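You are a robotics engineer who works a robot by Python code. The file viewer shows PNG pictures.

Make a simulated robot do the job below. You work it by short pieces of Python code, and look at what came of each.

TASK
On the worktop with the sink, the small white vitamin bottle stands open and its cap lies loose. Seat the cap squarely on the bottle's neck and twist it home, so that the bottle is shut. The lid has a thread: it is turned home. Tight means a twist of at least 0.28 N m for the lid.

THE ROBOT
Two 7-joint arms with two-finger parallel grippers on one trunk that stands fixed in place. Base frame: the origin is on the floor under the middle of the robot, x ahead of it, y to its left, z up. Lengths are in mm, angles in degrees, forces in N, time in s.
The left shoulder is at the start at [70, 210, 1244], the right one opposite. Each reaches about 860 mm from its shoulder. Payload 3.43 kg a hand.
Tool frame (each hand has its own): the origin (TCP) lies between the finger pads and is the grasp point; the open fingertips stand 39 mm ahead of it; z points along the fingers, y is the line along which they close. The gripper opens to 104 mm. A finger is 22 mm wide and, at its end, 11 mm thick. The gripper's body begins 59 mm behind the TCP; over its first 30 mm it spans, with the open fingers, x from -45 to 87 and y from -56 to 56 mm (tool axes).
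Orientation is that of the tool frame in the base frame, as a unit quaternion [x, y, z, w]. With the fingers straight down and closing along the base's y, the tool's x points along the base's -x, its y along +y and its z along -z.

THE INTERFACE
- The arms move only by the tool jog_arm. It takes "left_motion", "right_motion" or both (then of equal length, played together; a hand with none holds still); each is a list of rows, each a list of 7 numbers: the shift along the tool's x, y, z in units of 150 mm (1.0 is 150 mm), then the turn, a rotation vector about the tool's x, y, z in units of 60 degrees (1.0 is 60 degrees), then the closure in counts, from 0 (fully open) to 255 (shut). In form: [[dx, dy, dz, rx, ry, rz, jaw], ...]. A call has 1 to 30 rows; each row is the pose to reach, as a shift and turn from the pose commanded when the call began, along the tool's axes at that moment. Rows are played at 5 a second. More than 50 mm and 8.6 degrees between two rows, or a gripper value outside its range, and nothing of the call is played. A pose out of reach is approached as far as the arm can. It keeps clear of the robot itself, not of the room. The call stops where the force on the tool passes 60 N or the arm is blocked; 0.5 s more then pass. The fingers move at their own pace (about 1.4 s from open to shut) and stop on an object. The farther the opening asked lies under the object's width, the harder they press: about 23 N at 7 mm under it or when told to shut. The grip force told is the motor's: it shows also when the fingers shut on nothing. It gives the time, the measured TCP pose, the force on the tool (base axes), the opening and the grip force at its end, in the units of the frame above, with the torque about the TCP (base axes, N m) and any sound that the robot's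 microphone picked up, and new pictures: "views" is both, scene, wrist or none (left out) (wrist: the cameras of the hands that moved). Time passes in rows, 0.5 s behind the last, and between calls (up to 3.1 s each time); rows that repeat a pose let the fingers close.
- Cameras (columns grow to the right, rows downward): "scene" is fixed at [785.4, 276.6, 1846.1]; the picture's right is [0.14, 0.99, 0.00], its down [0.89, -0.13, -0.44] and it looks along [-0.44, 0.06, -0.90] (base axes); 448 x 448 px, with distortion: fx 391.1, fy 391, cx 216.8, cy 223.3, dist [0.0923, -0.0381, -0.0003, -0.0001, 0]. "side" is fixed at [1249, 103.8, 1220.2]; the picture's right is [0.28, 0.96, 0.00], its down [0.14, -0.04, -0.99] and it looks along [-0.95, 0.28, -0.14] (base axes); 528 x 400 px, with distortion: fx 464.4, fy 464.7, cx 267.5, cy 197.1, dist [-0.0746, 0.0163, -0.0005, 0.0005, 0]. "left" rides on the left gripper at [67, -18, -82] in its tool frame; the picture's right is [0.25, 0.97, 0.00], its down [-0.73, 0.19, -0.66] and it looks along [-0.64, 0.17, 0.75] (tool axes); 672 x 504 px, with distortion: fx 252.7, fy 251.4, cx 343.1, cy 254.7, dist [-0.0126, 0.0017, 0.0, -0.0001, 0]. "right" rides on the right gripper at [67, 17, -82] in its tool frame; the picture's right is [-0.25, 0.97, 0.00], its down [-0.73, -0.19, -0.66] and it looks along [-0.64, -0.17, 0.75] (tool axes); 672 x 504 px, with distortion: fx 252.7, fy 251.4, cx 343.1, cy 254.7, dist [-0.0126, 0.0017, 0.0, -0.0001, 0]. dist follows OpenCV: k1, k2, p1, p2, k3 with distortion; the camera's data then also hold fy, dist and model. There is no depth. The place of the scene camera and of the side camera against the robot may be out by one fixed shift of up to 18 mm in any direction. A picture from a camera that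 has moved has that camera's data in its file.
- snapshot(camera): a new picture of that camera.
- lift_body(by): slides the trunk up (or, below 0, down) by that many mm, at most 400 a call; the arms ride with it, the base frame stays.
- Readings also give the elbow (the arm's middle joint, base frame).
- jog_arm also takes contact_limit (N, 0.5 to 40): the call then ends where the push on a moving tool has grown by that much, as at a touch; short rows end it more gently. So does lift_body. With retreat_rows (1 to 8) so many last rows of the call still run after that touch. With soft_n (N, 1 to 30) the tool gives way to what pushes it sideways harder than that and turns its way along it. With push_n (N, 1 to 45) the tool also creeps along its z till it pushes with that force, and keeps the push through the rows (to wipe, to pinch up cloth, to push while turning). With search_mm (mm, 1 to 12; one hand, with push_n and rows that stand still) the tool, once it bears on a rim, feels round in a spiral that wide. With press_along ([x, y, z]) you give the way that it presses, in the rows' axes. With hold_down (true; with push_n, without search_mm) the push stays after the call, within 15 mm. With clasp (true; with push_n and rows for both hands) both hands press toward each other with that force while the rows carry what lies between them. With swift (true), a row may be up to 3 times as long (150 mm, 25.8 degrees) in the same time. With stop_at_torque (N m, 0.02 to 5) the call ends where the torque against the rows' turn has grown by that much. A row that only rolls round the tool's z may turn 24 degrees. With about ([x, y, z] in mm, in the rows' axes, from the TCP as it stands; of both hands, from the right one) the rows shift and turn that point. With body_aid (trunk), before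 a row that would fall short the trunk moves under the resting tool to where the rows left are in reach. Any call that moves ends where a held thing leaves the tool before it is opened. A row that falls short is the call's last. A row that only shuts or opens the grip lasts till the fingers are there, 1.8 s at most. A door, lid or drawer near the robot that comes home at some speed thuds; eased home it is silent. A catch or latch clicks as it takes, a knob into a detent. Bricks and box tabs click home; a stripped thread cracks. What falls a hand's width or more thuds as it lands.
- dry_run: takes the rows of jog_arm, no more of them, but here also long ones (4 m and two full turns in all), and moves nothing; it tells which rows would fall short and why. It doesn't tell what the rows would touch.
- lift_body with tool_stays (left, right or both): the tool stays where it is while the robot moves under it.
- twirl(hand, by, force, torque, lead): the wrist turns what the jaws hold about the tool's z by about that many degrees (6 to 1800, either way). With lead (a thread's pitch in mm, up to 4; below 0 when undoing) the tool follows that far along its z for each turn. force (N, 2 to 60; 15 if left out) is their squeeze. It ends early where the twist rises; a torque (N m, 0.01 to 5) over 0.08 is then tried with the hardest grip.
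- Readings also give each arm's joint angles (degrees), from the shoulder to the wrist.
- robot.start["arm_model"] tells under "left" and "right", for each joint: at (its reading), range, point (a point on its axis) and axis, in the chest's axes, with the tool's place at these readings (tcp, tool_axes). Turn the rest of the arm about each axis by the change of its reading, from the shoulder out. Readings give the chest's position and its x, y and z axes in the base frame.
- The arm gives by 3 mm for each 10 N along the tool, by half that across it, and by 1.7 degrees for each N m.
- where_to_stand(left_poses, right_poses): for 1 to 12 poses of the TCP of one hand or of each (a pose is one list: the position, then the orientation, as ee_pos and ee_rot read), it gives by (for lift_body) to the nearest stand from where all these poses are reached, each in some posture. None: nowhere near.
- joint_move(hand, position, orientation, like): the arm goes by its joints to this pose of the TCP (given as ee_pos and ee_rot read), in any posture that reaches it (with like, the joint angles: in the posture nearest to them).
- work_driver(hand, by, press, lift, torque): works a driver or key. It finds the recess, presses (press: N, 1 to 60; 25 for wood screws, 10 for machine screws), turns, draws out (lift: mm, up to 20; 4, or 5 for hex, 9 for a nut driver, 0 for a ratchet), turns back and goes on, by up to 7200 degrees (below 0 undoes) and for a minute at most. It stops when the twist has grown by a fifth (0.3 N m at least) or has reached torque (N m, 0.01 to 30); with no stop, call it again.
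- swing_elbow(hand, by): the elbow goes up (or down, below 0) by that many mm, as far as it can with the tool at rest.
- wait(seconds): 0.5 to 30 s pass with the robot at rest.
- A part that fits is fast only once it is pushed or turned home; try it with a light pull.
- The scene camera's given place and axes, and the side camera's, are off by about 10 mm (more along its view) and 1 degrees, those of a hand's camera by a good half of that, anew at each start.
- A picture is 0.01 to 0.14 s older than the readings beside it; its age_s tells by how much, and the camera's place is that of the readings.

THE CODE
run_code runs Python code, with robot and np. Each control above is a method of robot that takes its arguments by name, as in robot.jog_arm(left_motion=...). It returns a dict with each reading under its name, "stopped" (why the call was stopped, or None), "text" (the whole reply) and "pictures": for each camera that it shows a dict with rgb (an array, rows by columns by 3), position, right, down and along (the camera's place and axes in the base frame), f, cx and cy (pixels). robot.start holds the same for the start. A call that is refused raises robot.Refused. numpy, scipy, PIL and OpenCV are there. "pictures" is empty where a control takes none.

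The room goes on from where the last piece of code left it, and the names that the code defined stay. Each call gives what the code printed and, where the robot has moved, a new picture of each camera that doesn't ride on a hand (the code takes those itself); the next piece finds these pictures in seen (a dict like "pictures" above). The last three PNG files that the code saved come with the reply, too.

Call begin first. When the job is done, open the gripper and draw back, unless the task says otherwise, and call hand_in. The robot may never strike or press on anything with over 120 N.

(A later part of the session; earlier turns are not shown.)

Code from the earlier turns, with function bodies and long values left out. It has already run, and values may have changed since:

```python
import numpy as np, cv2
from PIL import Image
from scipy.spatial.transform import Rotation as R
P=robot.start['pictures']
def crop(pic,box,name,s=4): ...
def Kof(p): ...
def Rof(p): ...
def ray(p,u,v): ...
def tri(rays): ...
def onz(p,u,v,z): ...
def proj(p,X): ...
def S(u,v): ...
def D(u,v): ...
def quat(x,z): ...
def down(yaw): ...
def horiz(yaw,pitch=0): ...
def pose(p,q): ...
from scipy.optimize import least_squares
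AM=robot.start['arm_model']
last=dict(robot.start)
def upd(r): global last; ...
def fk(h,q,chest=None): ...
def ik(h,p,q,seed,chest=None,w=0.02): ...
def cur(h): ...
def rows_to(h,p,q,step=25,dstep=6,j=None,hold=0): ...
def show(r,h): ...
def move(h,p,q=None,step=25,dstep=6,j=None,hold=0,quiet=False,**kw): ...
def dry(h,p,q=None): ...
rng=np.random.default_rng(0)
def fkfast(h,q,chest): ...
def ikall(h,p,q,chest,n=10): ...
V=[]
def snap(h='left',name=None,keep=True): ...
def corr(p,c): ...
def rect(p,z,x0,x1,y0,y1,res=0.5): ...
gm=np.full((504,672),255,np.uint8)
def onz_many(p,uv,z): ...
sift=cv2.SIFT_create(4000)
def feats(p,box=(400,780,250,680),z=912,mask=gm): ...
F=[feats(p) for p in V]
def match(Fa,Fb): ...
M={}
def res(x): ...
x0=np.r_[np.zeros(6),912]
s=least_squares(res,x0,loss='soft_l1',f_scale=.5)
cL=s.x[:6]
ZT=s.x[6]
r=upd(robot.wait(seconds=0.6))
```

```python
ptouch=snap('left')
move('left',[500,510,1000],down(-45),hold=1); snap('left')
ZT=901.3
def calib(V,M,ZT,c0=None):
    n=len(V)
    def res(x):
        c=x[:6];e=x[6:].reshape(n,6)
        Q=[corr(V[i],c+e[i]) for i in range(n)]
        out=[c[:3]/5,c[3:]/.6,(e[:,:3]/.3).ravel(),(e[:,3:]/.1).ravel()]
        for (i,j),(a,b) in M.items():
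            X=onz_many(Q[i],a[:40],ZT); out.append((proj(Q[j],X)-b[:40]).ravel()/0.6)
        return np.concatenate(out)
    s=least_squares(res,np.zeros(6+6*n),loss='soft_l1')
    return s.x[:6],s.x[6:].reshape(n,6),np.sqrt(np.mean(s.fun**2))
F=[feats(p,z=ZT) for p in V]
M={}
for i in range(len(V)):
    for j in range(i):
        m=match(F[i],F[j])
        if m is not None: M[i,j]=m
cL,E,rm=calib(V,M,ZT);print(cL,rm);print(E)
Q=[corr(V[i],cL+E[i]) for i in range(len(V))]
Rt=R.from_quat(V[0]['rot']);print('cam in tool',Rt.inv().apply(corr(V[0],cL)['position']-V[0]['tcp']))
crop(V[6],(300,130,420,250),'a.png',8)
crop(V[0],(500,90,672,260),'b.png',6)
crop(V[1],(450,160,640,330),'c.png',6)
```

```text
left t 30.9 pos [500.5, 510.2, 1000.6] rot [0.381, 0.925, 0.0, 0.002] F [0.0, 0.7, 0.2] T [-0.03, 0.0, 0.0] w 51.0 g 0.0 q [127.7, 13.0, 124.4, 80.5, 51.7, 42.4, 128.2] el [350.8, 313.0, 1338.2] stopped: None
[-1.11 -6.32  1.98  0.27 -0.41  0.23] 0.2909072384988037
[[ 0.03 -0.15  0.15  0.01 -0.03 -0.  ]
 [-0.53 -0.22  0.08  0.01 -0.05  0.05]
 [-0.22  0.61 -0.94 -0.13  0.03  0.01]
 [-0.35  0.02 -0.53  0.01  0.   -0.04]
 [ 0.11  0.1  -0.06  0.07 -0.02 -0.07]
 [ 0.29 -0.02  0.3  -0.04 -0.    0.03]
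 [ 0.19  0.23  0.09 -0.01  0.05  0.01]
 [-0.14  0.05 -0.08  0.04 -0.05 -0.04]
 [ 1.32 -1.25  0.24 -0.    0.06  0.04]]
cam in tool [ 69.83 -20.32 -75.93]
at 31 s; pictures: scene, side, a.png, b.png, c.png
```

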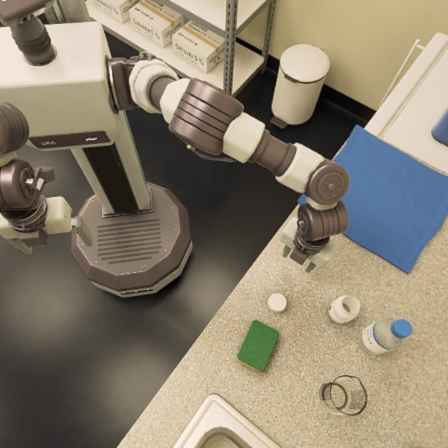

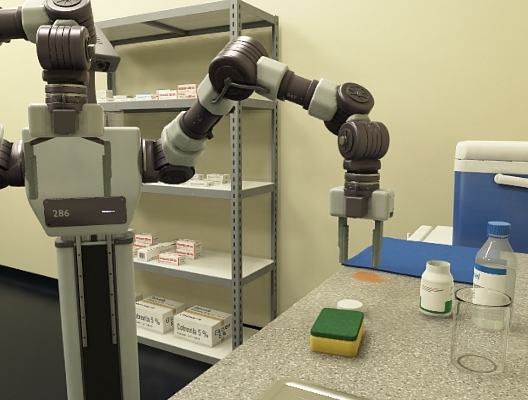

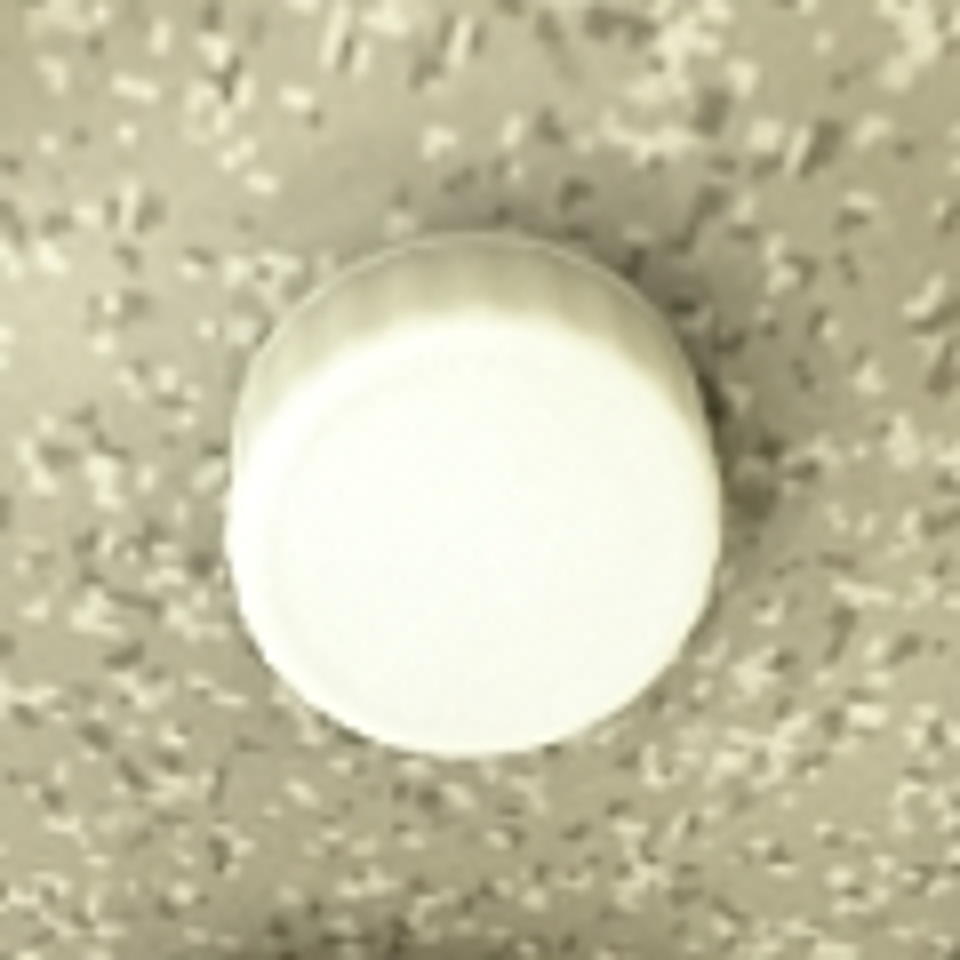

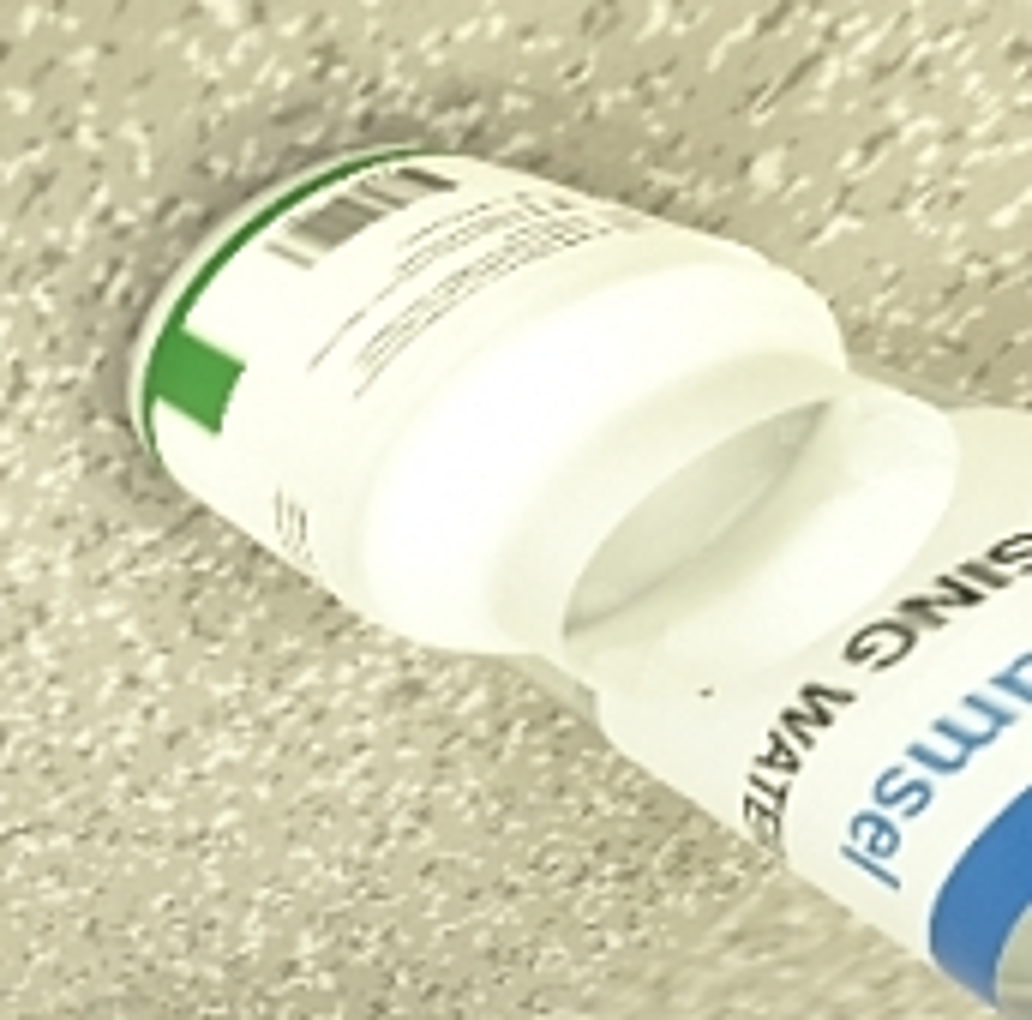

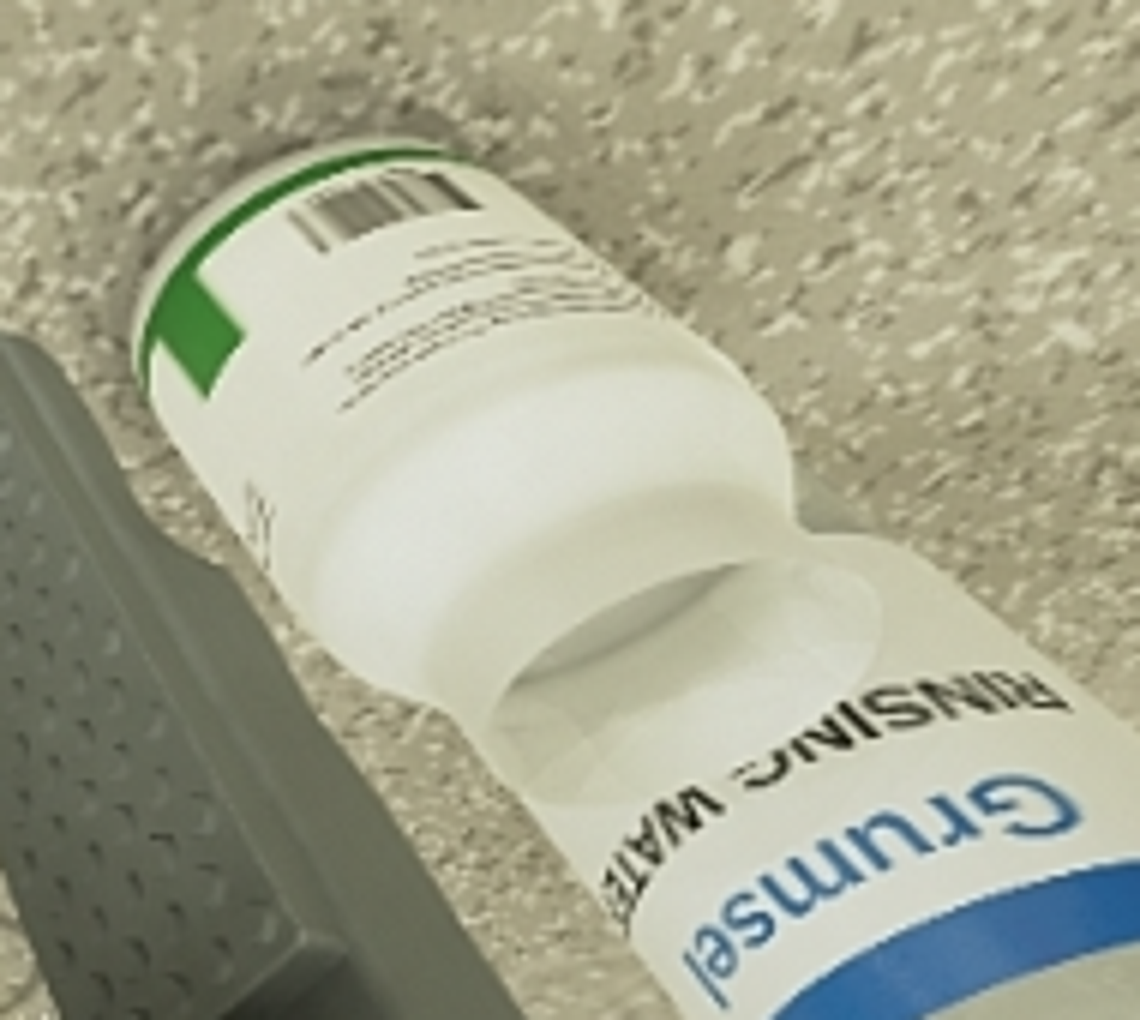

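```python
def circ(c,r,n=90):
    t=np.linspace(0,2*np.pi,n,endpoint=False); return np.c_[c[0]+r*np.cos(t),c[1]+r*np.sin(t),np.full(n,c[2])]
def px(pts,o,s): return (np.array(pts,float)+.5)/s-.5+np.array(o)
def fitcirc(obs,x0,fixz=None,fixr=None):
    def f(x):
        z=x[2] if fixz is None else fixz; r=x[3] if fixr is None else fixr
        out=[]
        for p,uv in obs:
            C=proj(p,circ([x[0],x[1],z],r,1440))
            X=onz_many(p,uv,z); sg=np.sign(np.linalg.norm(X[:,:2]-x[:2],axis=1)-r)
            d=np.linalg.norm(np.array(uv)[:,None]-C[None],axis=2);k=d.argmin(1)
            T=C[(k+1)%1440]-C[k-1];T/=np.linalg.norm(T,axis=1)[:,None];e=np.array(uv)-C[k]
            out.append(T[:,0]*e[:,1]-T[:,1]*e[:,0])
        return np.concatenate(out+[1e-4*(x-x0)])
    s=least_squares(f,np.array(x0,float),diff_step=1e-5); return s.x,np.sqrt(np.mean(s.fun**2))
def overlay(p,circs,name,box=None,s=6,pad=25):
    C=[proj(p,circ(c,r,120)) for c,r in circs]
    if box is None:
        A=np.vstack(C);box=(int(max(0,A[:,0].min()-pad)),int(max(0,A[:,1].min()-pad)),int(min(p['rgb'].shape[1],A[:,0].max()+pad)),int(min(p['rgb'].shape[0],A[:,1].max()+pad)))
    im=cv2.resize(np.ascontiguousarray(p['rgb'][box[1]:box[3],box[0]:box[2]]),None,fx=s,fy=s,interpolation=cv2.INTER_CUBIC)
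    for c in C:
        for u in (c-np.array(box[:2])+.5)*s-.5: cv2.circle(im,(int(round(u[0])),int(round(u[1]))),1,(255,0,0),-1)
    if name: Image.fromarray(im).save(name)
    return im
rim0=px([(563,630),(600,535),(700,453),(800,402),(870,387),(930,410),(957,465),(920,555),(760,675),(660,703),(590,685)],(500,90),6)
rim1=px([(492,725),(540,660),(640,592),(740,560),(820,556),(880,605),(850,675),(700,775),(590,806),(510,780)],(450,160),6)
print(fitcirc([(Q[0],rim0),(Q[1],rim1)],[608,593,990,17]))
# cap top by threshold
def capedge(p,c,r):
    g=cv2.GaussianBlur(p['rgb'][...,2].astype(np.float32),(0,0),.6)
    out=[]
    for t in np.linspace(0,2*np.pi,60,endpoint=False):
        rr=np.linspace(r*.7,r*1.3,60);X=np.c_[c[0]+rr*np.cos(t),c[1]+rr*np.sin(t),np.full(60,c[2])]
        uv=proj(p,X).astype(np.float32);v=cv2.remap(g,uv[:,:1].copy(),uv[:,1:].copy(),cv2.INTER_LINEAR)[:,0]
        d=-np.gradient(cv2.GaussianBlur(v[:,None],(0,0),2)[:,0]);out.append(uv[d.argmax()])
    return np.array(out,float)
c0,_=tri([ray(Q[0],398,183),ray(Q[2],395,173),ray(Q[4],301,112),ray(Q[6],359.5,197),ray(Q[1],339,213)]);print(c0,_)
x,e=fitcirc([(Q[i],capedge(Q[i],c0,19)) for i in range(7)],list(c0)+[19]);print(x,e)
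CAP=x
ims=[cv2.resize(overlay(Q[i],[(x[:3],x[3]),([x[0],x[1],ZT],x[3]+.5)],None,pad=8),(400,400)) for i in (0,2,4,6,7,8)]
Image.fromarray(np.vstack([np.hstack(ims[:3]),np.hstack(ims[3:])])).save('a.png')
for uv in [(320,0),(305,130),(270,355)]: print(onz(Q[0],*uv,ZT))
for uv in [(203,0),(214,170),(229,350)]: print(onz(Q[6],*uv,ZT))
Image.fromarray(V[5]['rgb']).save('b.png')
```

```text
(array([624.64, 596.23, 987.44,  19.32]), np.float64(0.6645413981034977))
[581.19 452.27 914.14] [0.63, 0.48, 0.37, 0.66, 0.31]
[580.73 451.47 917.04  21.39] 1.1216178581504326
[428.46 458.96 901.3 ]
[493.64 398.   901.3 ]
[804.29  80.76 901.3 ]
[453.89 434.37 901.3 ]
[516.29 370.45 901.3 ]
[700.73 185.63 901.3 ]
at 31 s; pictures: a.png, b.png
```

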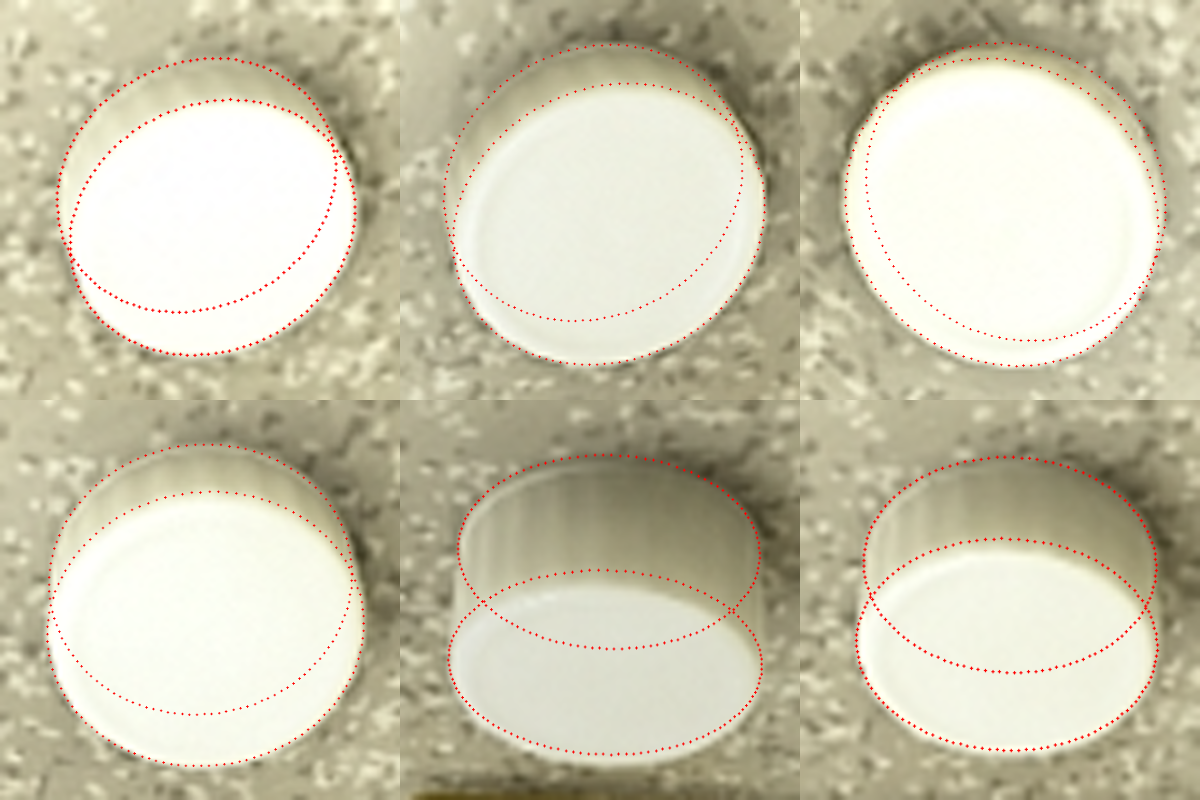

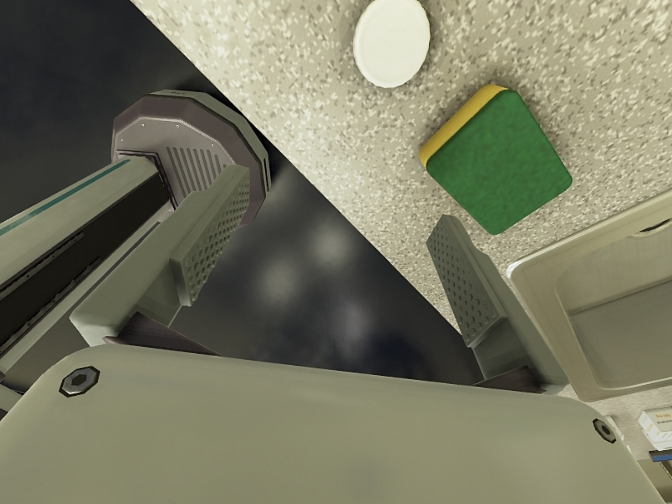

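```python
for uv in [(422,166),(510,88),(574,184),(496,237)]: print('sponge',onz(Q[5],*uv,930))
for uv in [(508,268),(560,365),(660,200)]: print('sink',onz(Q[5],*uv,903))
ims=[overlay(Q[i],[([624.6,596.2,987.5],19.5),([624.6,596.2,906],27),([624.6,596.2,962],27)],None,s=3,box=(440,60,672,400)) for i in (0,1,8)]
Image.fromarray(np.hstack(ims)).save('a.png')
SP=np.array([660,293.])
for dz in (0,-60,-120):
    ch=np.array(last['chest position'])+[0,0,dz]
    print('dz',dz)
    sL=np.array([83,-3,83,90,50,-45,60.]);sV=np.array(last['left_joint angles']);sR=np.array([68,-8,-90,63,6,-21,-109.])
    for nm,h,p,q,sd in [('Lbottle','left',[617,591,950],horiz(35,35),sL),('Lpre','left',[560,551,1000],horiz(35,35),sL),('Lplace','left',[*SP,950],horiz(10,35),sL),('Lplace','left',[*SP,950],horiz(35,35),sL),
        ('Lcap','left',[581,451,942],down(-45),sV),('Ltop','left',[*SP,1020],down(-45),sV),('Ltop','left',[*SP,1020],down(-90),sV),('Ltop','left',[*SP,1060],down(-135),sV),
        ('R','right',[*(SP-8),940],horiz(50,5),sR),('Rpre','right',[*(SP-70),945],horiz(50,5),sR)]:
        x,e=ik(h,np.array(p,float),q,sd,ch)
        print(nm,x.round(0),round(e,1),fk(h,x,ch)[2][3].round(0),fk(h,x,ch)[2][5].round(0))
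```

```text
sponge [613.9  387.31 930.  ]
sponge [652.59 437.76 930.  ]
sponge [731.27 383.45 930.  ]
sponge [696.19 330.72 930.  ]
sink [752.23 271.28 903.  ]
sink [963.11  51.9  903.  ]
sink [847.61 364.98 903.  ]
dz 0
Lbottle [ 83.  -3.  85.  86.  46. -43.  64.] 0.0 [ 425.  223. 1102.] [ 483.  497. 1064.]
Lpre [ 89.  -8.  81. 105.  66. -45.  42.] 0.0 [ 427.  194. 1141.] [ 426.  457. 1114.]
Lplace [119. -20. 144. 107.  22. -37.  24.] 0.0 [ 381.  106. 1285.] [ 499.  265. 1064.]
Lplace [119. -20. 144. 100.  14. -19.  45.] 49.8 [ 380.  106. 1286.] [ 533.  263. 1083.]
Lcap [118.  12. 138.  67.  47.  45. 140.] 0.0 [ 385.  305. 1283.] [ 581.  451. 1142.]
Ltop [119.   0. 144.  53.  59.  54. 169.] 11.1 [ 393.  230. 1295.] [ 646.  290. 1218.]
Ltop [113.   5. 144.  36.  74.  58. 142.] 4.3 [ 404.  261. 1261.] [ 654.  292. 1219.]
Ltop [118.   5. 144.  37.  76.  60.  97.] 11.3 [ 394.  259. 1285.] [ 645.  290. 1257.]
R [  66.   -8.  -91.   60.   11.  -16. -111.] 0.0 [ 389. -130. 1004.] [524. 133. 957.]
Rpre [  64.    6.  -93.   88.   16.  -30. -116.] 0.0 [ 392. -218.  989.] [462.  71. 962.]
dz -60
Lbottle [ 88.  -2.  79.  86.  56. -40.  58.] 0.0 [ 427.  229. 1079.] [ 483.  497. 1064.]
Lpre [ 97.  -7.  78. 104.  72. -38.  36.] 0.0 [ 424.  199. 1132.] [ 426.  457. 1114.]
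Lplace [127. -20. 143. 108.  26. -30.  21.] 0.0 [ 357.  106. 1268.] [ 499.  265. 1064.]
Lplace [127. -20. 144. 101.  17. -12.  42.] 48.7 [ 357.  106. 1268.] [ 533.  262. 1083.]
Lcap [124.  13. 139.  65.  48.  52. 141.] 0.0 [ 367.  309. 1256.] [ 581.  451. 1142.]
Ltop [125.  -0. 144.  54.  60.  57. 169.] 21.8 [ 375.  228. 1269.] [ 633.  287. 1214.]
Ltop [120.   5. 144.  38.  76.  60. 143.] 15.4 [ 389.  258. 1238.] [ 640.  289. 1216.]
Ltop [124.   4. 144.  39.  77.  62.  98.] 24.7 [ 377.  255. 1260.] [ 628.  286. 1252.]
R [  72.   -6.  -87.   66.    5.  -22. -108.] 0.0 [ 404. -142.  976.] [524. 133. 957.]
Rpre [  70.    7.  -88.   93.    8.  -35. -111.] 0.0 [ 406. -224.  962.] [462.  71. 962.]
dz -120
Lbottle [ 95.  -1.  75.  84.  64. -36.  54.] 0.0 [ 424.  236. 1061.] [ 483.  497. 1064.]
Lpre [104.  -6.  74. 101.  76. -31.  34.] 0.0 [ 415.  203. 1116.] [ 426.  457. 1114.]
Lplace [135. -20. 142. 108.  29. -22.  19.] 0.0 [ 330.  107. 1245.] [ 499.  265. 1064.]
Lplace [134. -20. 144. 100.  18.  -5.  40.] 46.3 [ 332.  106. 1242.] [ 533.  258. 1084.]
Lcap [130.  15. 142.  62.  46.  62. 142.] 0.0 [ 346.  318. 1223.] [ 581.  451. 1142.]
Ltop [131.  -1. 144.  54.  61.  59. 169.] 35.6 [ 355.  225. 1238.] [ 617.  284. 1208.]
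Ltop [126.   4. 144.  40.  77.  62. 143.] 29.9 [ 371.  253. 1211.] [ 622.  285. 1210.]
Ltop [130.   4. 144.  41.  77.  63.  98.] 41.2 [ 357.  250. 1231.] [ 608.  281. 1244.]
R [  77.   -5.  -82.   70.   -2.  -25. -104.] 0.0 [ 414. -147.  949.] [524. 133. 957.]
Rpre [  75.    8.  -83.   96.   -2.  -38. -104.] 0.0 [ 416. -225.  938.] [462.  71. 962.]
at 31 s; pictures: none, as the robot has not moved
```

```python
def margin(h,x):
    rg=np.array(AM[h]['range']); return np.minimum(x-rg[:,0],rg[:,1]-x)
def ikbest(h,p,q,ch,n=14):
    rg=np.array(AM[h]['range']);Rt=R.from_quat(q);out=[]
    mid=rg.mean(1);half=(rg[:,1]-rg[:,0])/2
    def f(x):
        pp,RR,_=fk(h,x,ch)
        pen=np.maximum(0,35-margin(h,x))
        return np.r_[pp-p,200*(R.from_matrix(RR)*Rt.inv()).as_rotvec(),0.02*pen]
    for i in range(n):
        s=least_squares(f,mid+half*rng.uniform(-.8,.8,7),bounds=(rg[:,0]+1,rg[:,1]-1),max_nfev=80)
        e=np.linalg.norm(s.fun[:6])
        if e<1 and not any(np.abs(s.x-o[1]).max()<25 for o in out): out.append((round(margin(h,s.x).min()),s.x.round(0),fk(h,s.x,ch)[2][3].round(0)))
    return sorted(out,key=lambda a:-a[0])
for dz in (0,):
    ch=np.array(last['chest position'])+[0,0,dz]
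    for nm,h,p,q in [('Lbottle','left',[617,591,950],horiz(35,35)),('Lbottle','left',[617,591,950],horiz(20,35)),('Lplace10','left',[*SP,950],horiz(10,35)),('Lplace-10','left',[*SP,950],horiz(-10,35)),('Lplace30','left',[*SP,950],horiz(30,35)),
        ('Lcap','left',[581,451,942],down(-45)),('Ltop','left',[*SP,1030],down(-45)),('Ltop b','left',[610,330,1030],down(-45)),('Ltop c','left',[540,400,1030],down(-45)),('R c','right',[532,390,940],horiz(62,5)),('R b','right',[602,322,940],horiz(55,5))]:
        print(nm)
        for o in ikbest(h,np.array(p,float),q,ch): print('    ',o)
```

```text
Lbottle
     (37, array([ 64.,  71., -58.,  86., -47., -44., -66.]), array([ 206.,  537., 1095.]))
     (35, array([ 45.,  12.,  33.,  87.,  37., -71., 133.]), array([332., 300., 917.]))
     (33, array([  34.,   51.,    2.,   85.,  -51.,  -61., -100.]), array([220., 487., 974.]))
     (26, array([103.,   3., 115.,  88.,  32., -31.,  40.]), array([ 418.,  254., 1212.]))
     (14, array([-52., 124.,  19.,  89., -26., -28., -30.]), array([ 251.,  501., 1245.]))
Lbottle
     (47, array([ 69.,  76., -69.,  85., -37., -26., -77.]), array([ 179.,  549., 1112.]))
     (39, array([ 42.,  70., -29.,  84., -45., -31., -88.]), array([ 180.,  540., 1061.]))
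     (35, array([ 101.,   76., -112.,   86.,  -29.,  -22.,  -69.]), array([ 185.,  548., 1154.]))
     (33, array([ 49.,  10.,  52.,  88.,   4., -80., 137.]), array([344., 295., 930.]))
     (31, array([101.,   9., 108.,  83.,  53., -39.,  22.]), array([ 412.,  297., 1197.]))
     (18, array([-48., 119.,  11.,  87., -10., -17., -49.]), array([ 221.,  519., 1240.]))
Lplace10
     (34, array([ 100.,   48., -108.,  105.,  -50.,  -46.,  -35.]), array([ 328.,  455., 1177.]))
     (29, array([ 35.,   6.,  -7., 105.,  53., -84., 142.]), array([300., 242., 873.]))
     (21, array([ 74.,  49., -68., 104., -63., -54., -49.]), array([ 318.,  461., 1083.]))
Lplace-10
     (41, array([ 78.,  59., -79., 103., -40., -31., -74.]), array([ 277.,  499., 1104.]))
     (32, array([ 59.,  54., -48., 102., -52., -36., -82.]), array([ 275.,  484., 1042.]))
     (13, array([ 44., -10.,  23., 102.,  52., -93.,  98.]), array([336., 158., 911.]))
     (11, array([113., -12., 130., 101.,  59., -39.,  -9.]), array([ 403.,  162., 1263.]))
Lplace30
     (21, array([  42.,   28.,  -28.,  103.,  -11.,  -94., -119.]), array([304., 365., 923.]))
     (13, array([ 109.,   28., -125.,   98.,  -71.,  -42.,   10.]), array([ 383.,  358., 1231.]))
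     (3, array([ 47., -20.,  13.,  97.,  79., -47., 104.]), array([337.,  95., 936.]))
Lcap
     (15, array([115.,  11., 132.,  64.,  56.,  42., 146.]), array([ 391.,  301., 1271.]))
     (7, array([ 112.,   38., -132.,   55.,  -77.,   30.,   58.]), array([ 349.,  414., 1235.]))
     (1, array([-59., 146.,  23.,  64., -55.,  42.,  74.]), array([ 344.,  399., 1273.]))
Ltop
Ltop b
     (6, array([ 123.,   23., -141.,   58.,  -75.,   44.,   73.]), array([ 366.,  330., 1303.]))
     (4, array([126.,   1., 143.,  67.,  53.,  53., 157.]), array([ 372.,  233., 1333.]))
Ltop c
     (18, array([129.,   0., 129.,  83.,  56.,  44., 142.]), array([ 357.,  237., 1354.]))
     (5, array([ 130.,   40., -137.,   77.,  -79.,   33.,   72.]), array([ 304.,  422., 1311.]))
     (1, array([-43., 146.,  25.,  81., -62.,  42.,  81.]), array([ 297.,  399., 1345.]))
R c
     (6, array([  62.,  -17.,  -91.,   62.,    9.,  -17., -117.]), array([362., -74., 989.]))
R b
     (13, array([  65.,  -10.,  -91.,   64.,   11.,  -18., -113.]), array([ 383., -118.,  997.]))
at 31 s; pictures: none, as the robot has not moved
```

```python
def ikm(h,p,q,ch,seed):
    rg=np.array(AM[h]['range']);Rt=R.from_quat(q)
    def f(x):
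        pp,RR,_=fk(h,x,ch)
        pen=np.maximum(0,35-margin(h,x))
        return np.r_[pp-p,200*(R.from_matrix(RR)*Rt.inv()).as_rotvec(),0.02*pen]
    s=least_squares(f,np.clip(seed,rg[:,0]+2,rg[:,1]-2),bounds=(rg[:,0]+1,rg[:,1]-1),max_nfev=80)
    return round(np.linalg.norm(s.fun[:6])),round(margin(h,s.x).min()),s.x.round(0).astype(int).tolist()
for dz in (100,50,0,-50):
    ch=np.array(last['chest position'])+[0,0,dz]
    for sp in ([545,400],[565,380],[590,355],[615,330]):
        sp=np.array(sp,float)
        a=ikm('left',np.r_[sp,1020],down(-100),ch,sV)
        out=[]
        for yaw in (45,55,65):
            u=np.array([np.cos(np.radians(yaw)),np.sin(np.radians(yaw))])
            out.append(ikm('right',np.r_[sp-14*u,940],horiz(yaw,6),ch,sR))
        print(dz,sp,a,'R',[o[:2] for o in out],out[1][2])
```

```text
100 [545. 400.] (0, 21, [115, -1, 126, 83, 57, 29, 87]) R [(21, 1), (7, 1), (1, 1)] [49, -22, -91, 48, 17, -11, -126]
100 [565. 380.] (0, 20, [114, -2, 127, 79, 59, 30, 93]) R [(10, 1), (0, 2), (0, 3)] [50, -21, -91, 45, 17, -8, -125]
100 [590. 355.] (0, 19, [112, -3, 128, 72, 60, 32, 100]) R [(0, 2), (0, 5), (0, 6)] [52, -18, -90, 46, 16, -6, -123]
100 [615. 330.] (0, 17, [110, -3, 130, 64, 63, 35, 108]) R [(0, 5), (0, 8), (0, 8)] [54, -15, -89, 45, 14, -3, -121]
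50 [545. 400.] (0, 21, [121, -1, 126, 83, 58, 35, 88]) R [(11, 1), (0, 2), (0, 4)] [55, -21, -92, 55, 16, -19, -122]
50 [565. 380.] (0, 19, [120, -2, 128, 79, 59, 36, 93]) R [(0, 1), (0, 5), (0, 7)] [57, -18, -92, 56, 15, -17, -121]
50 [590. 355.] (0, 17, [118, -2, 130, 72, 61, 38, 100]) R [(0, 5), (0, 9), (0, 10)] [58, -14, -91, 57, 14, -15, -119]
50 [615. 330.] (0, 15, [116, -2, 132, 64, 63, 41, 108]) R [(0, 9), (0, 11), (0, 12)] [60, -12, -91, 56, 12, -12, -117]
0 [545. 400.] (0, 19, [127, 0, 128, 81, 58, 42, 89]) R [(5, 1), (0, 4), (0, 6)] [62, -19, -92, 63, 13, -26, -117]
0 [565. 380.] (0, 17, [126, 0, 130, 77, 60, 43, 94]) R [(0, 3), (0, 7), (0, 9)] [63, -16, -92, 64, 12, -24, -116]
0 [590. 355.] (0, 15, [124, -1, 132, 70, 62, 45, 102]) R [(0, 7), (0, 11), (0, 12)] [64, -12, -91, 64, 10, -21, -114]
0 [615. 330.] (0, 11, [122, 0, 136, 62, 64, 49, 110]) R [(0, 11), (0, 14), (0, 15)] [66, -9, -91, 64, 9, -18, -112]
-50 [545. 400.] (0, 17, [133, 2, 130, 78, 59, 50, 92]) R [(1, 1), (0, 5), (0, 7)] [69, -18, -92, 69, 8, -31, -110]
-50 [565. 380.] (0, 15, [131, 2, 132, 73, 61, 51, 97]) R [(0, 4), (0, 8), (0, 10)] [70, -15, -91, 69, 7, -29, -109]
-50 [590. 355.] (0, 11, [129, 2, 136, 66, 62, 54, 105]) R [(0, 8), (0, 12), (0, 13)] [71, -11, -91, 70, 6, -26, -108]
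-50 [615. 330.] (0, 5, [127, 3, 142, 58, 63, 59, 112]) R [(0, 12), (0, 15), (0, 16)] [72, -8, -91, 69, 5, -22, -106]
at 31 s; pictures: none, as the robot has not moved
```

```python
SP=np.array([572,374.]); B0=np.array([624.6,596.2])
ch=np.array(last['chest position'])
def tcp_for(c,zc,yaw,tilt,ahead):
    z=R.from_quat(horiz(yaw,tilt)).apply([0,0,1]); return np.r_[c,zc]-ahead*z
sd=np.array([103,3,115,88,32,-31,40.])
for tilt in (25,35):
  for nm,c,zc,yaw,ah in [('pre',B0,ZT+60,30,90),('pick',B0,ZT+45,30,18),('lift',B0,ZT+120,30,18),('place',SP,ZT+45,15,18),('place',SP,ZT+45,5,18),('place',SP,ZT+45,-5,18),('back',SP,ZT+60,5,80)]:
    p=tcp_for(c,zc,yaw,tilt,ah);o=ikm('left',p,horiz(yaw,tilt),ch,sd)
    print(tilt,nm,yaw,p,o,fk('left',o[2])[2][3].round(0))
dry('left',tcp_for(B0,ZT+75,30,30,100),horiz(30,30))
```

```text
25 pre 30 [553.96 555.42 999.34] (0, 25, [113, 2, 117, 111, 43, -51, 15]) [ 402.  250. 1269.]
25 pick 30 [610.47 588.04 953.91] (0, 25, [101, 2, 116, 93, 28, -48, 38]) [ 421.  250. 1198.]
25 lift 30 [ 610.47  588.04 1028.91] (0, 26, [113, 3, 116, 96, 36, -40, 26]) [ 401.  256. 1269.]
25 place 15 [556.24 369.78 953.91] (0, 10, [112, -13, 129, 127, 52, -66, -2]) [ 404.  154. 1257.]
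25 place 5 [555.75 372.58 953.91] (0, 5, [119, 12, 142, 125, 73, -56, -52]) [ 383.  303. 1289.]
25 place -5 [555.75 375.42 953.91] (0, 1, [123, 24, 146, 121, 72, -42, -65]) [ 351.  371. 1295.]
25 back 5 [499.77 367.68 995.11] (0, 1, [133, 28, 146, 139, 73, -51, -78]) [ 312.  392. 1333.]
35 pre 30 [ 560.75  559.34 1012.92] (0, 26, [119, 3, 116, 105, 45, -33, 14]) [ 386.  256. 1303.]
35 pick 30 [611.83 588.83 956.62] (0, 28, [105, 5, 115, 89, 39, -34, 31]) [ 414.  269. 1222.]
35 lift 30 [ 611.83  588.83 1031.62] (0, 28, [116, 5, 114, 90, 41, -25, 24]) [ 392.  269. 1286.]
35 place 15 [557.76 370.18 956.62] (0, 8, [116, -15, 126, 125, 50, -50, 3]) [ 393.  142. 1280.]
35 place 5 [557.31 372.71 956.62] (0, 14, [121, 0, 133, 123, 61, -45, -26]) [ 386.  233. 1308.]
35 place -5 [557.31 375.29 956.62] (0, 12, [123, 10, 135, 119, 66, -36, -43]) [ 373.  293. 1314.]
35 back 5 [ 506.72  368.29 1007.19] (0, 8, [135, 6, 134, 136, 61, -39, -42]) [ 334.  270. 1376.]
every row is in reach
at 31 s; pictures: scene, side
```

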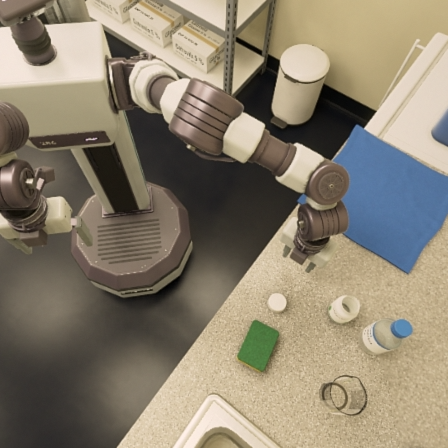

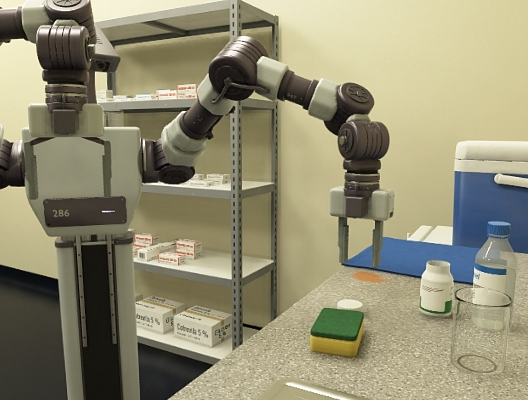

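```python
move('left',[500,510,1050],down(-100),j=50)
move('left',[500,510,1050],down(-150))
TILT=40
move('left',tcp_for(B0,ZT+46,30,TILT,115),horiz(30,TILT),dstep=5,hold=2)
def snapc(h='left',name=None):
    p=snap(h,name); return corr(p,cL if h=='left' else cR)
pA=snapc('left','a.png')
overlay(pA,[([*B0,987.5],19.5),([*B0,906],27),([*B0,962],27)],'b.png',s=6);
```

```text
left t 33.2 pos [500.4, 508.6, 1049.2] rot [0.765, 0.644, -0.001, 0.0] F [0.5, -0.4, -0.3] T [0.01, 0.01, -0.01] w 83.3 g 0.1 q [127.6, 11.8, 114.9, 73.5, 68.5, 44.2, 84.4] el [351.4, 311.1, 1340.5] stopped: None
left t 35.4 pos [499.3, 511.7, 1048.6] rot [0.966, 0.258, 0.001, 0.0] F [0.2, 0.5, 0.8] T [0.0, 0.02, 0.0] w 83.3 g 0.0 q [127.1, 11.9, 113.6, 73.1, 70.2, 43.3, 34.8] el [348.0, 311.5, 1342.9] stopped: None
left t 38.2 pos [547.3, 551.3, 1022.0] rot [0.876, 0.231, 0.409, -0.111] F [-0.7, 0.9, -1.1] T [-0.02, -0.01, -0.03] w 83.3 g 0.1 q [118.8, 0.6, 109.7, 106.8, 51.9, -27.3, 12.6] el [385.1, 241.1, 1306.5] stopped: None
at 38 s; pictures: scene, side, a.png, b.png
```

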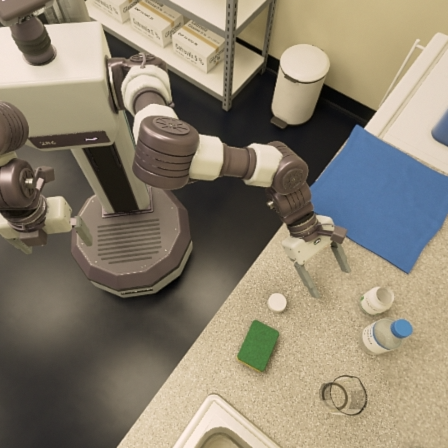

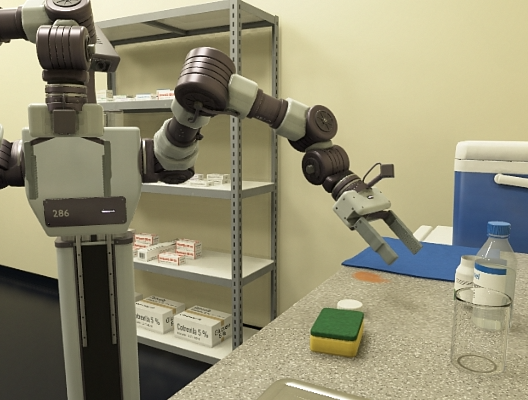

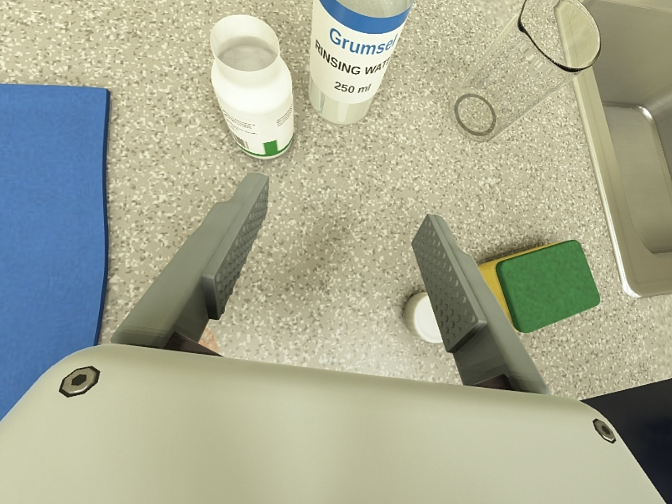

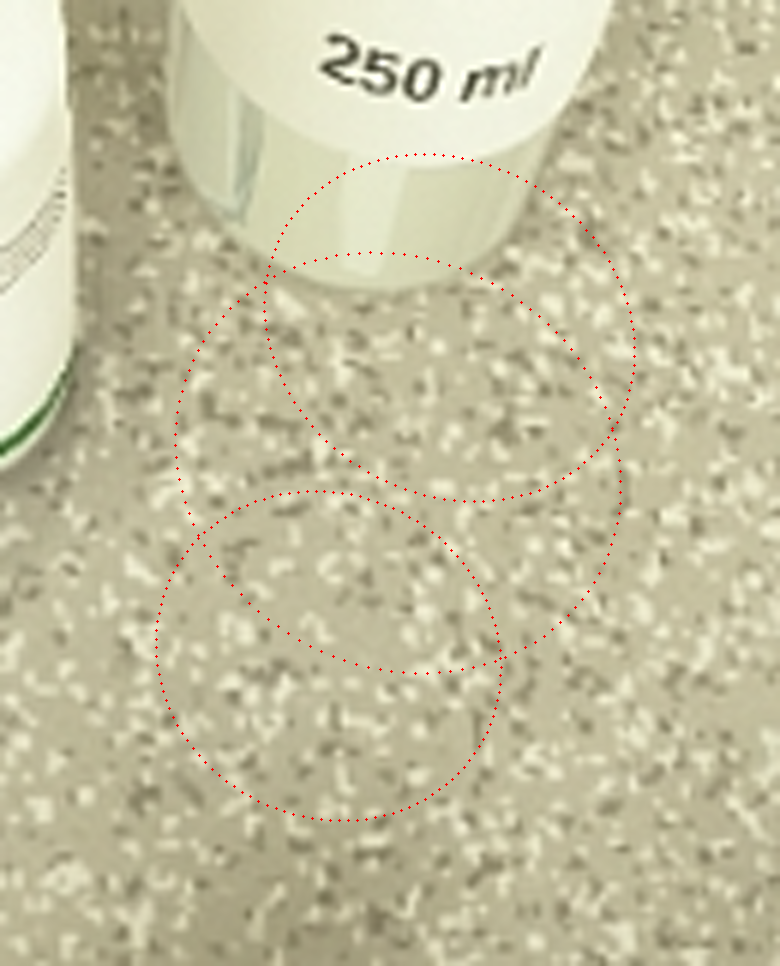

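```python
r=upd(robot.wait(seconds=2)); print(r['text'][-400:])
pA=snapc('left')
crop(pA,(190,0,330,170),'a.png',6)
print('rim guess',onz(pA,245,44,987.5))
a=np.asarray(P['scene']['rgb']).astype(int);b=np.asarray(robot.snapshot(camera='scene')['pictures']['scene']['rgb']).astype(int)
im=np.hstack([a[220:448,220:448],b[220:448,220:448]]).astype(np.uint8)
Image.fromarray(cv2.resize(im,None,fx=3,fy=3,interpolation=cv2.INTER_CUBIC)).save('b.png')
overlay(pA,[(CAP[:3],CAP[3]),([CAP[0],CAP[1],ZT],21.8)],'c.png',s=6);
```

```text
t_force: [-0.4, 0.2, 0.0]
right_mean force: [0.13, 0.17, 0.01]
right_torque: [0.01, 0.01, 0.01]
right_width: 103.9
right_gripper_force: 0.1
right_joint angles: [135.9, 3.7, -101.1, 88.9, -83.8, 45.7, 173.2]
right_elbow: [320.0, -202.5, 1397.1]
trunk travel left (down, up): [-639.0, 301.0]
chest position: [4.6, 1.7, 1145.6]
chest axes: [[1.0, 0.0, -0.004], [0.0, 1.0, -0.0014], [0.004, 0.0014, 1.0]]
rim guess [618.87 679.5  987.5 ]
at 40 s; pictures: scene, side, a.png, b.png, c.png
```

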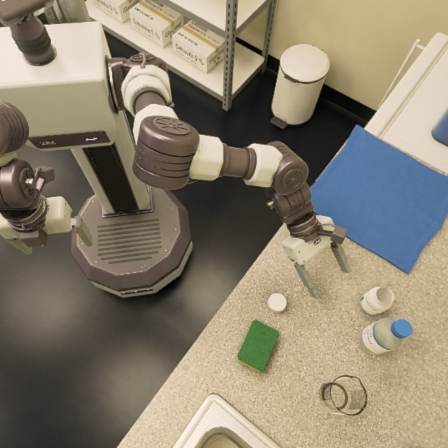

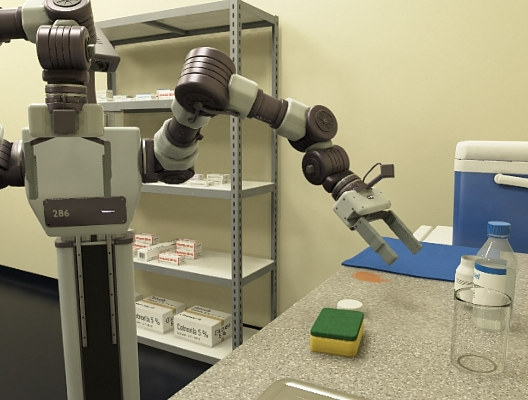

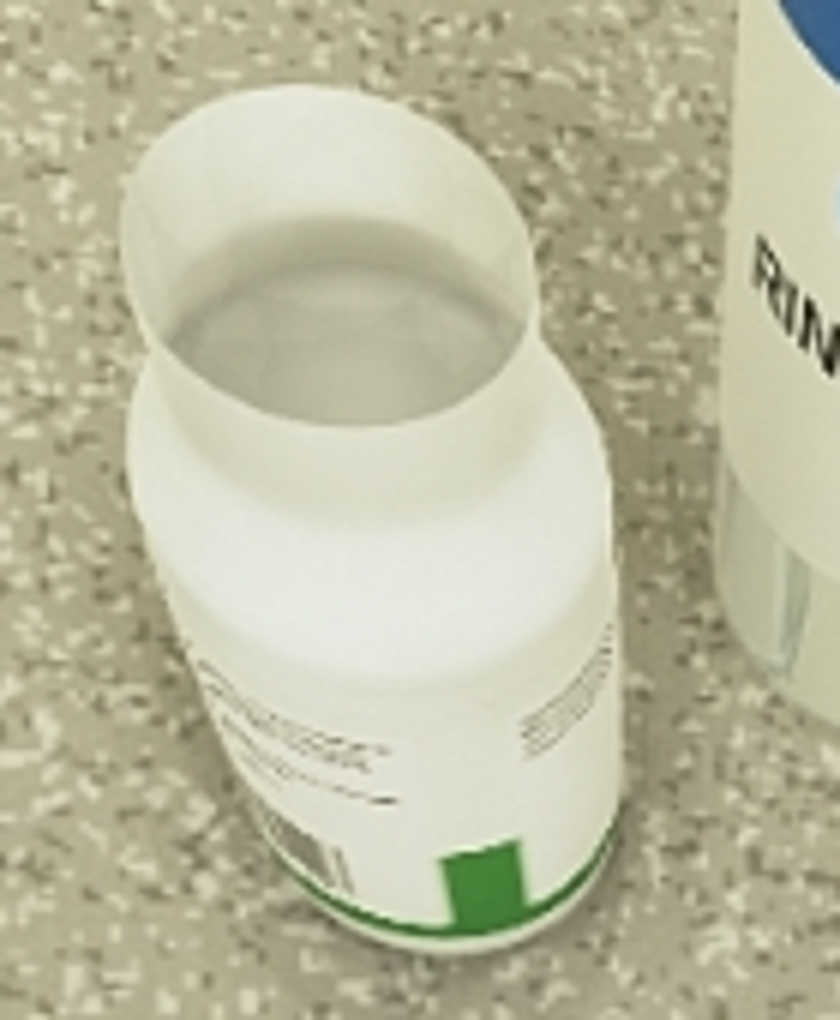

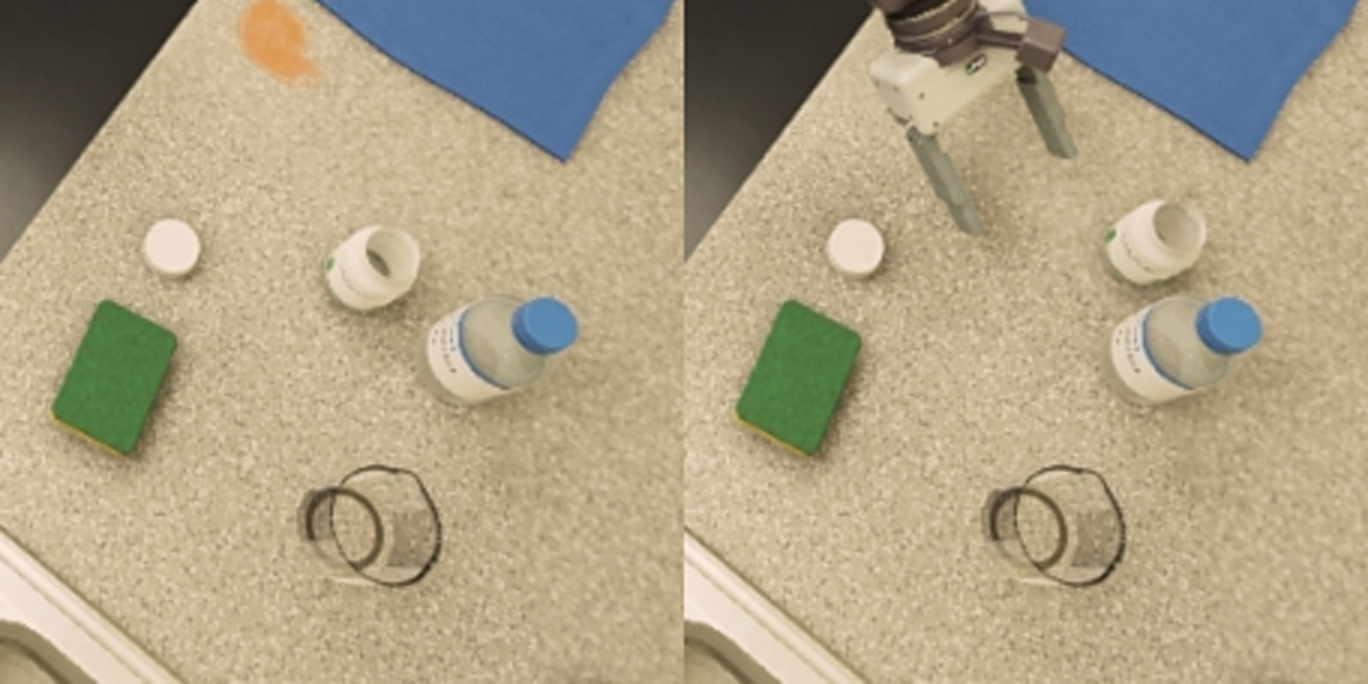

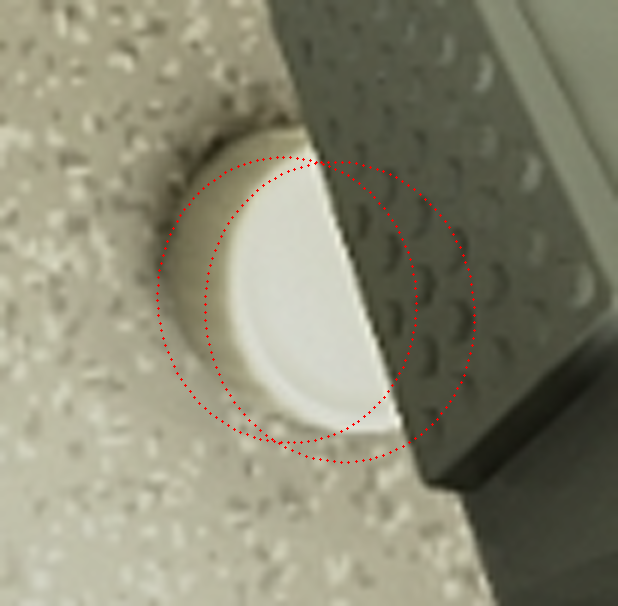

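```python
rimA=px([(122,215),(160,130),(240,92),(320,85),(420,115),(500,190),(538,290),(515,360),(440,415),(350,428),(250,405),(165,340)],(190,0),6)
print(fitcirc([(pA,rimA)],[619,679,987.5,19.5],fixz=987.5))
B1=np.array([619,679.5])
for yaw in (10,18,25):
    print(yaw,ikm('left',tcp_for(B1,ZT+45,yaw,TILT,20),horiz(yaw,TILT),ch,np.array(last['left_joint angles'])),ikm('left',tcp_for(B1,ZT+45,yaw,TILT,110),horiz(yaw,TILT),ch,np.array(last['left_joint angles'])))
YAW=18
move('left',tcp_for(B1,ZT+46,YAW,TILT,115),horiz(YAW,TILT),step=15,j=80,hold=2)
pB=snapc('left','a.png')
overlay(pB,[([*B1,987.5],19.5),([*B1,906],27),([*B1,962],27),([697,650,906],32)],'b.png',s=5);
# finger check
def toolcam(p):
    q=dict(p);Rt=R.from_quat(p['rot']).inv()
    q['position']=Rt.apply(p['position']-p['tcp'])
    for k in('right','down','along'): q[k]=Rt.apply(p[k])
    return q
TL=toolcam(pB);w=pB['w']
im=cv2.resize(pB['rgb'][150:370,180:520],None,fx=4,fy=4,interpolation=cv2.INTER_CUBIC)
for s in(1,-1):
    for z in (39,30,20,10,0,-10,-20):
        for x in (-11,0,11):
            u=(proj(TL,[x,s*w/2,z])[0]-[180,150]+.5)*4-.5;cv2.circle(im,(int(u[0]),int(u[1])),2,(255,0,0),-1)
Image.fromarray(im).save('c.png')
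```

```text
(array([619.99, 680.47, 987.5 ,  19.87]), np.float64(0.4038832404120702))
10 (0, 24, [106, 34, 117, 52, 60, -18, 9]) (0, 26, [130, 35, 121, 77, 57, -5, -17])
18 (0, 30, [106, 28, 115, 61, 54, -21, 16]) (0, 29, [127, 27, 118, 84, 54, -13, -8])
25 (0, 35, [105, 23, 112, 66, 49, -23, 25]) (0, 32, [123, 20, 115, 89, 51, -19, 2])
left t 42.3 pos [535.6, 651.1, 1021.6] rot [0.896, 0.143, 0.415, -0.066] F [-0.7, 0.5, -0.3] T [-0.04, -0.02, -0.01] w 71.4 g 0.1 q [119.6, 23.6, 107.3, 83.7, 64.8, -20.1, -2.0] el [348.6, 378.4, 1291.6] stopped: None
at 42 s; pictures: scene, side, a.png, b.png, c.png
```

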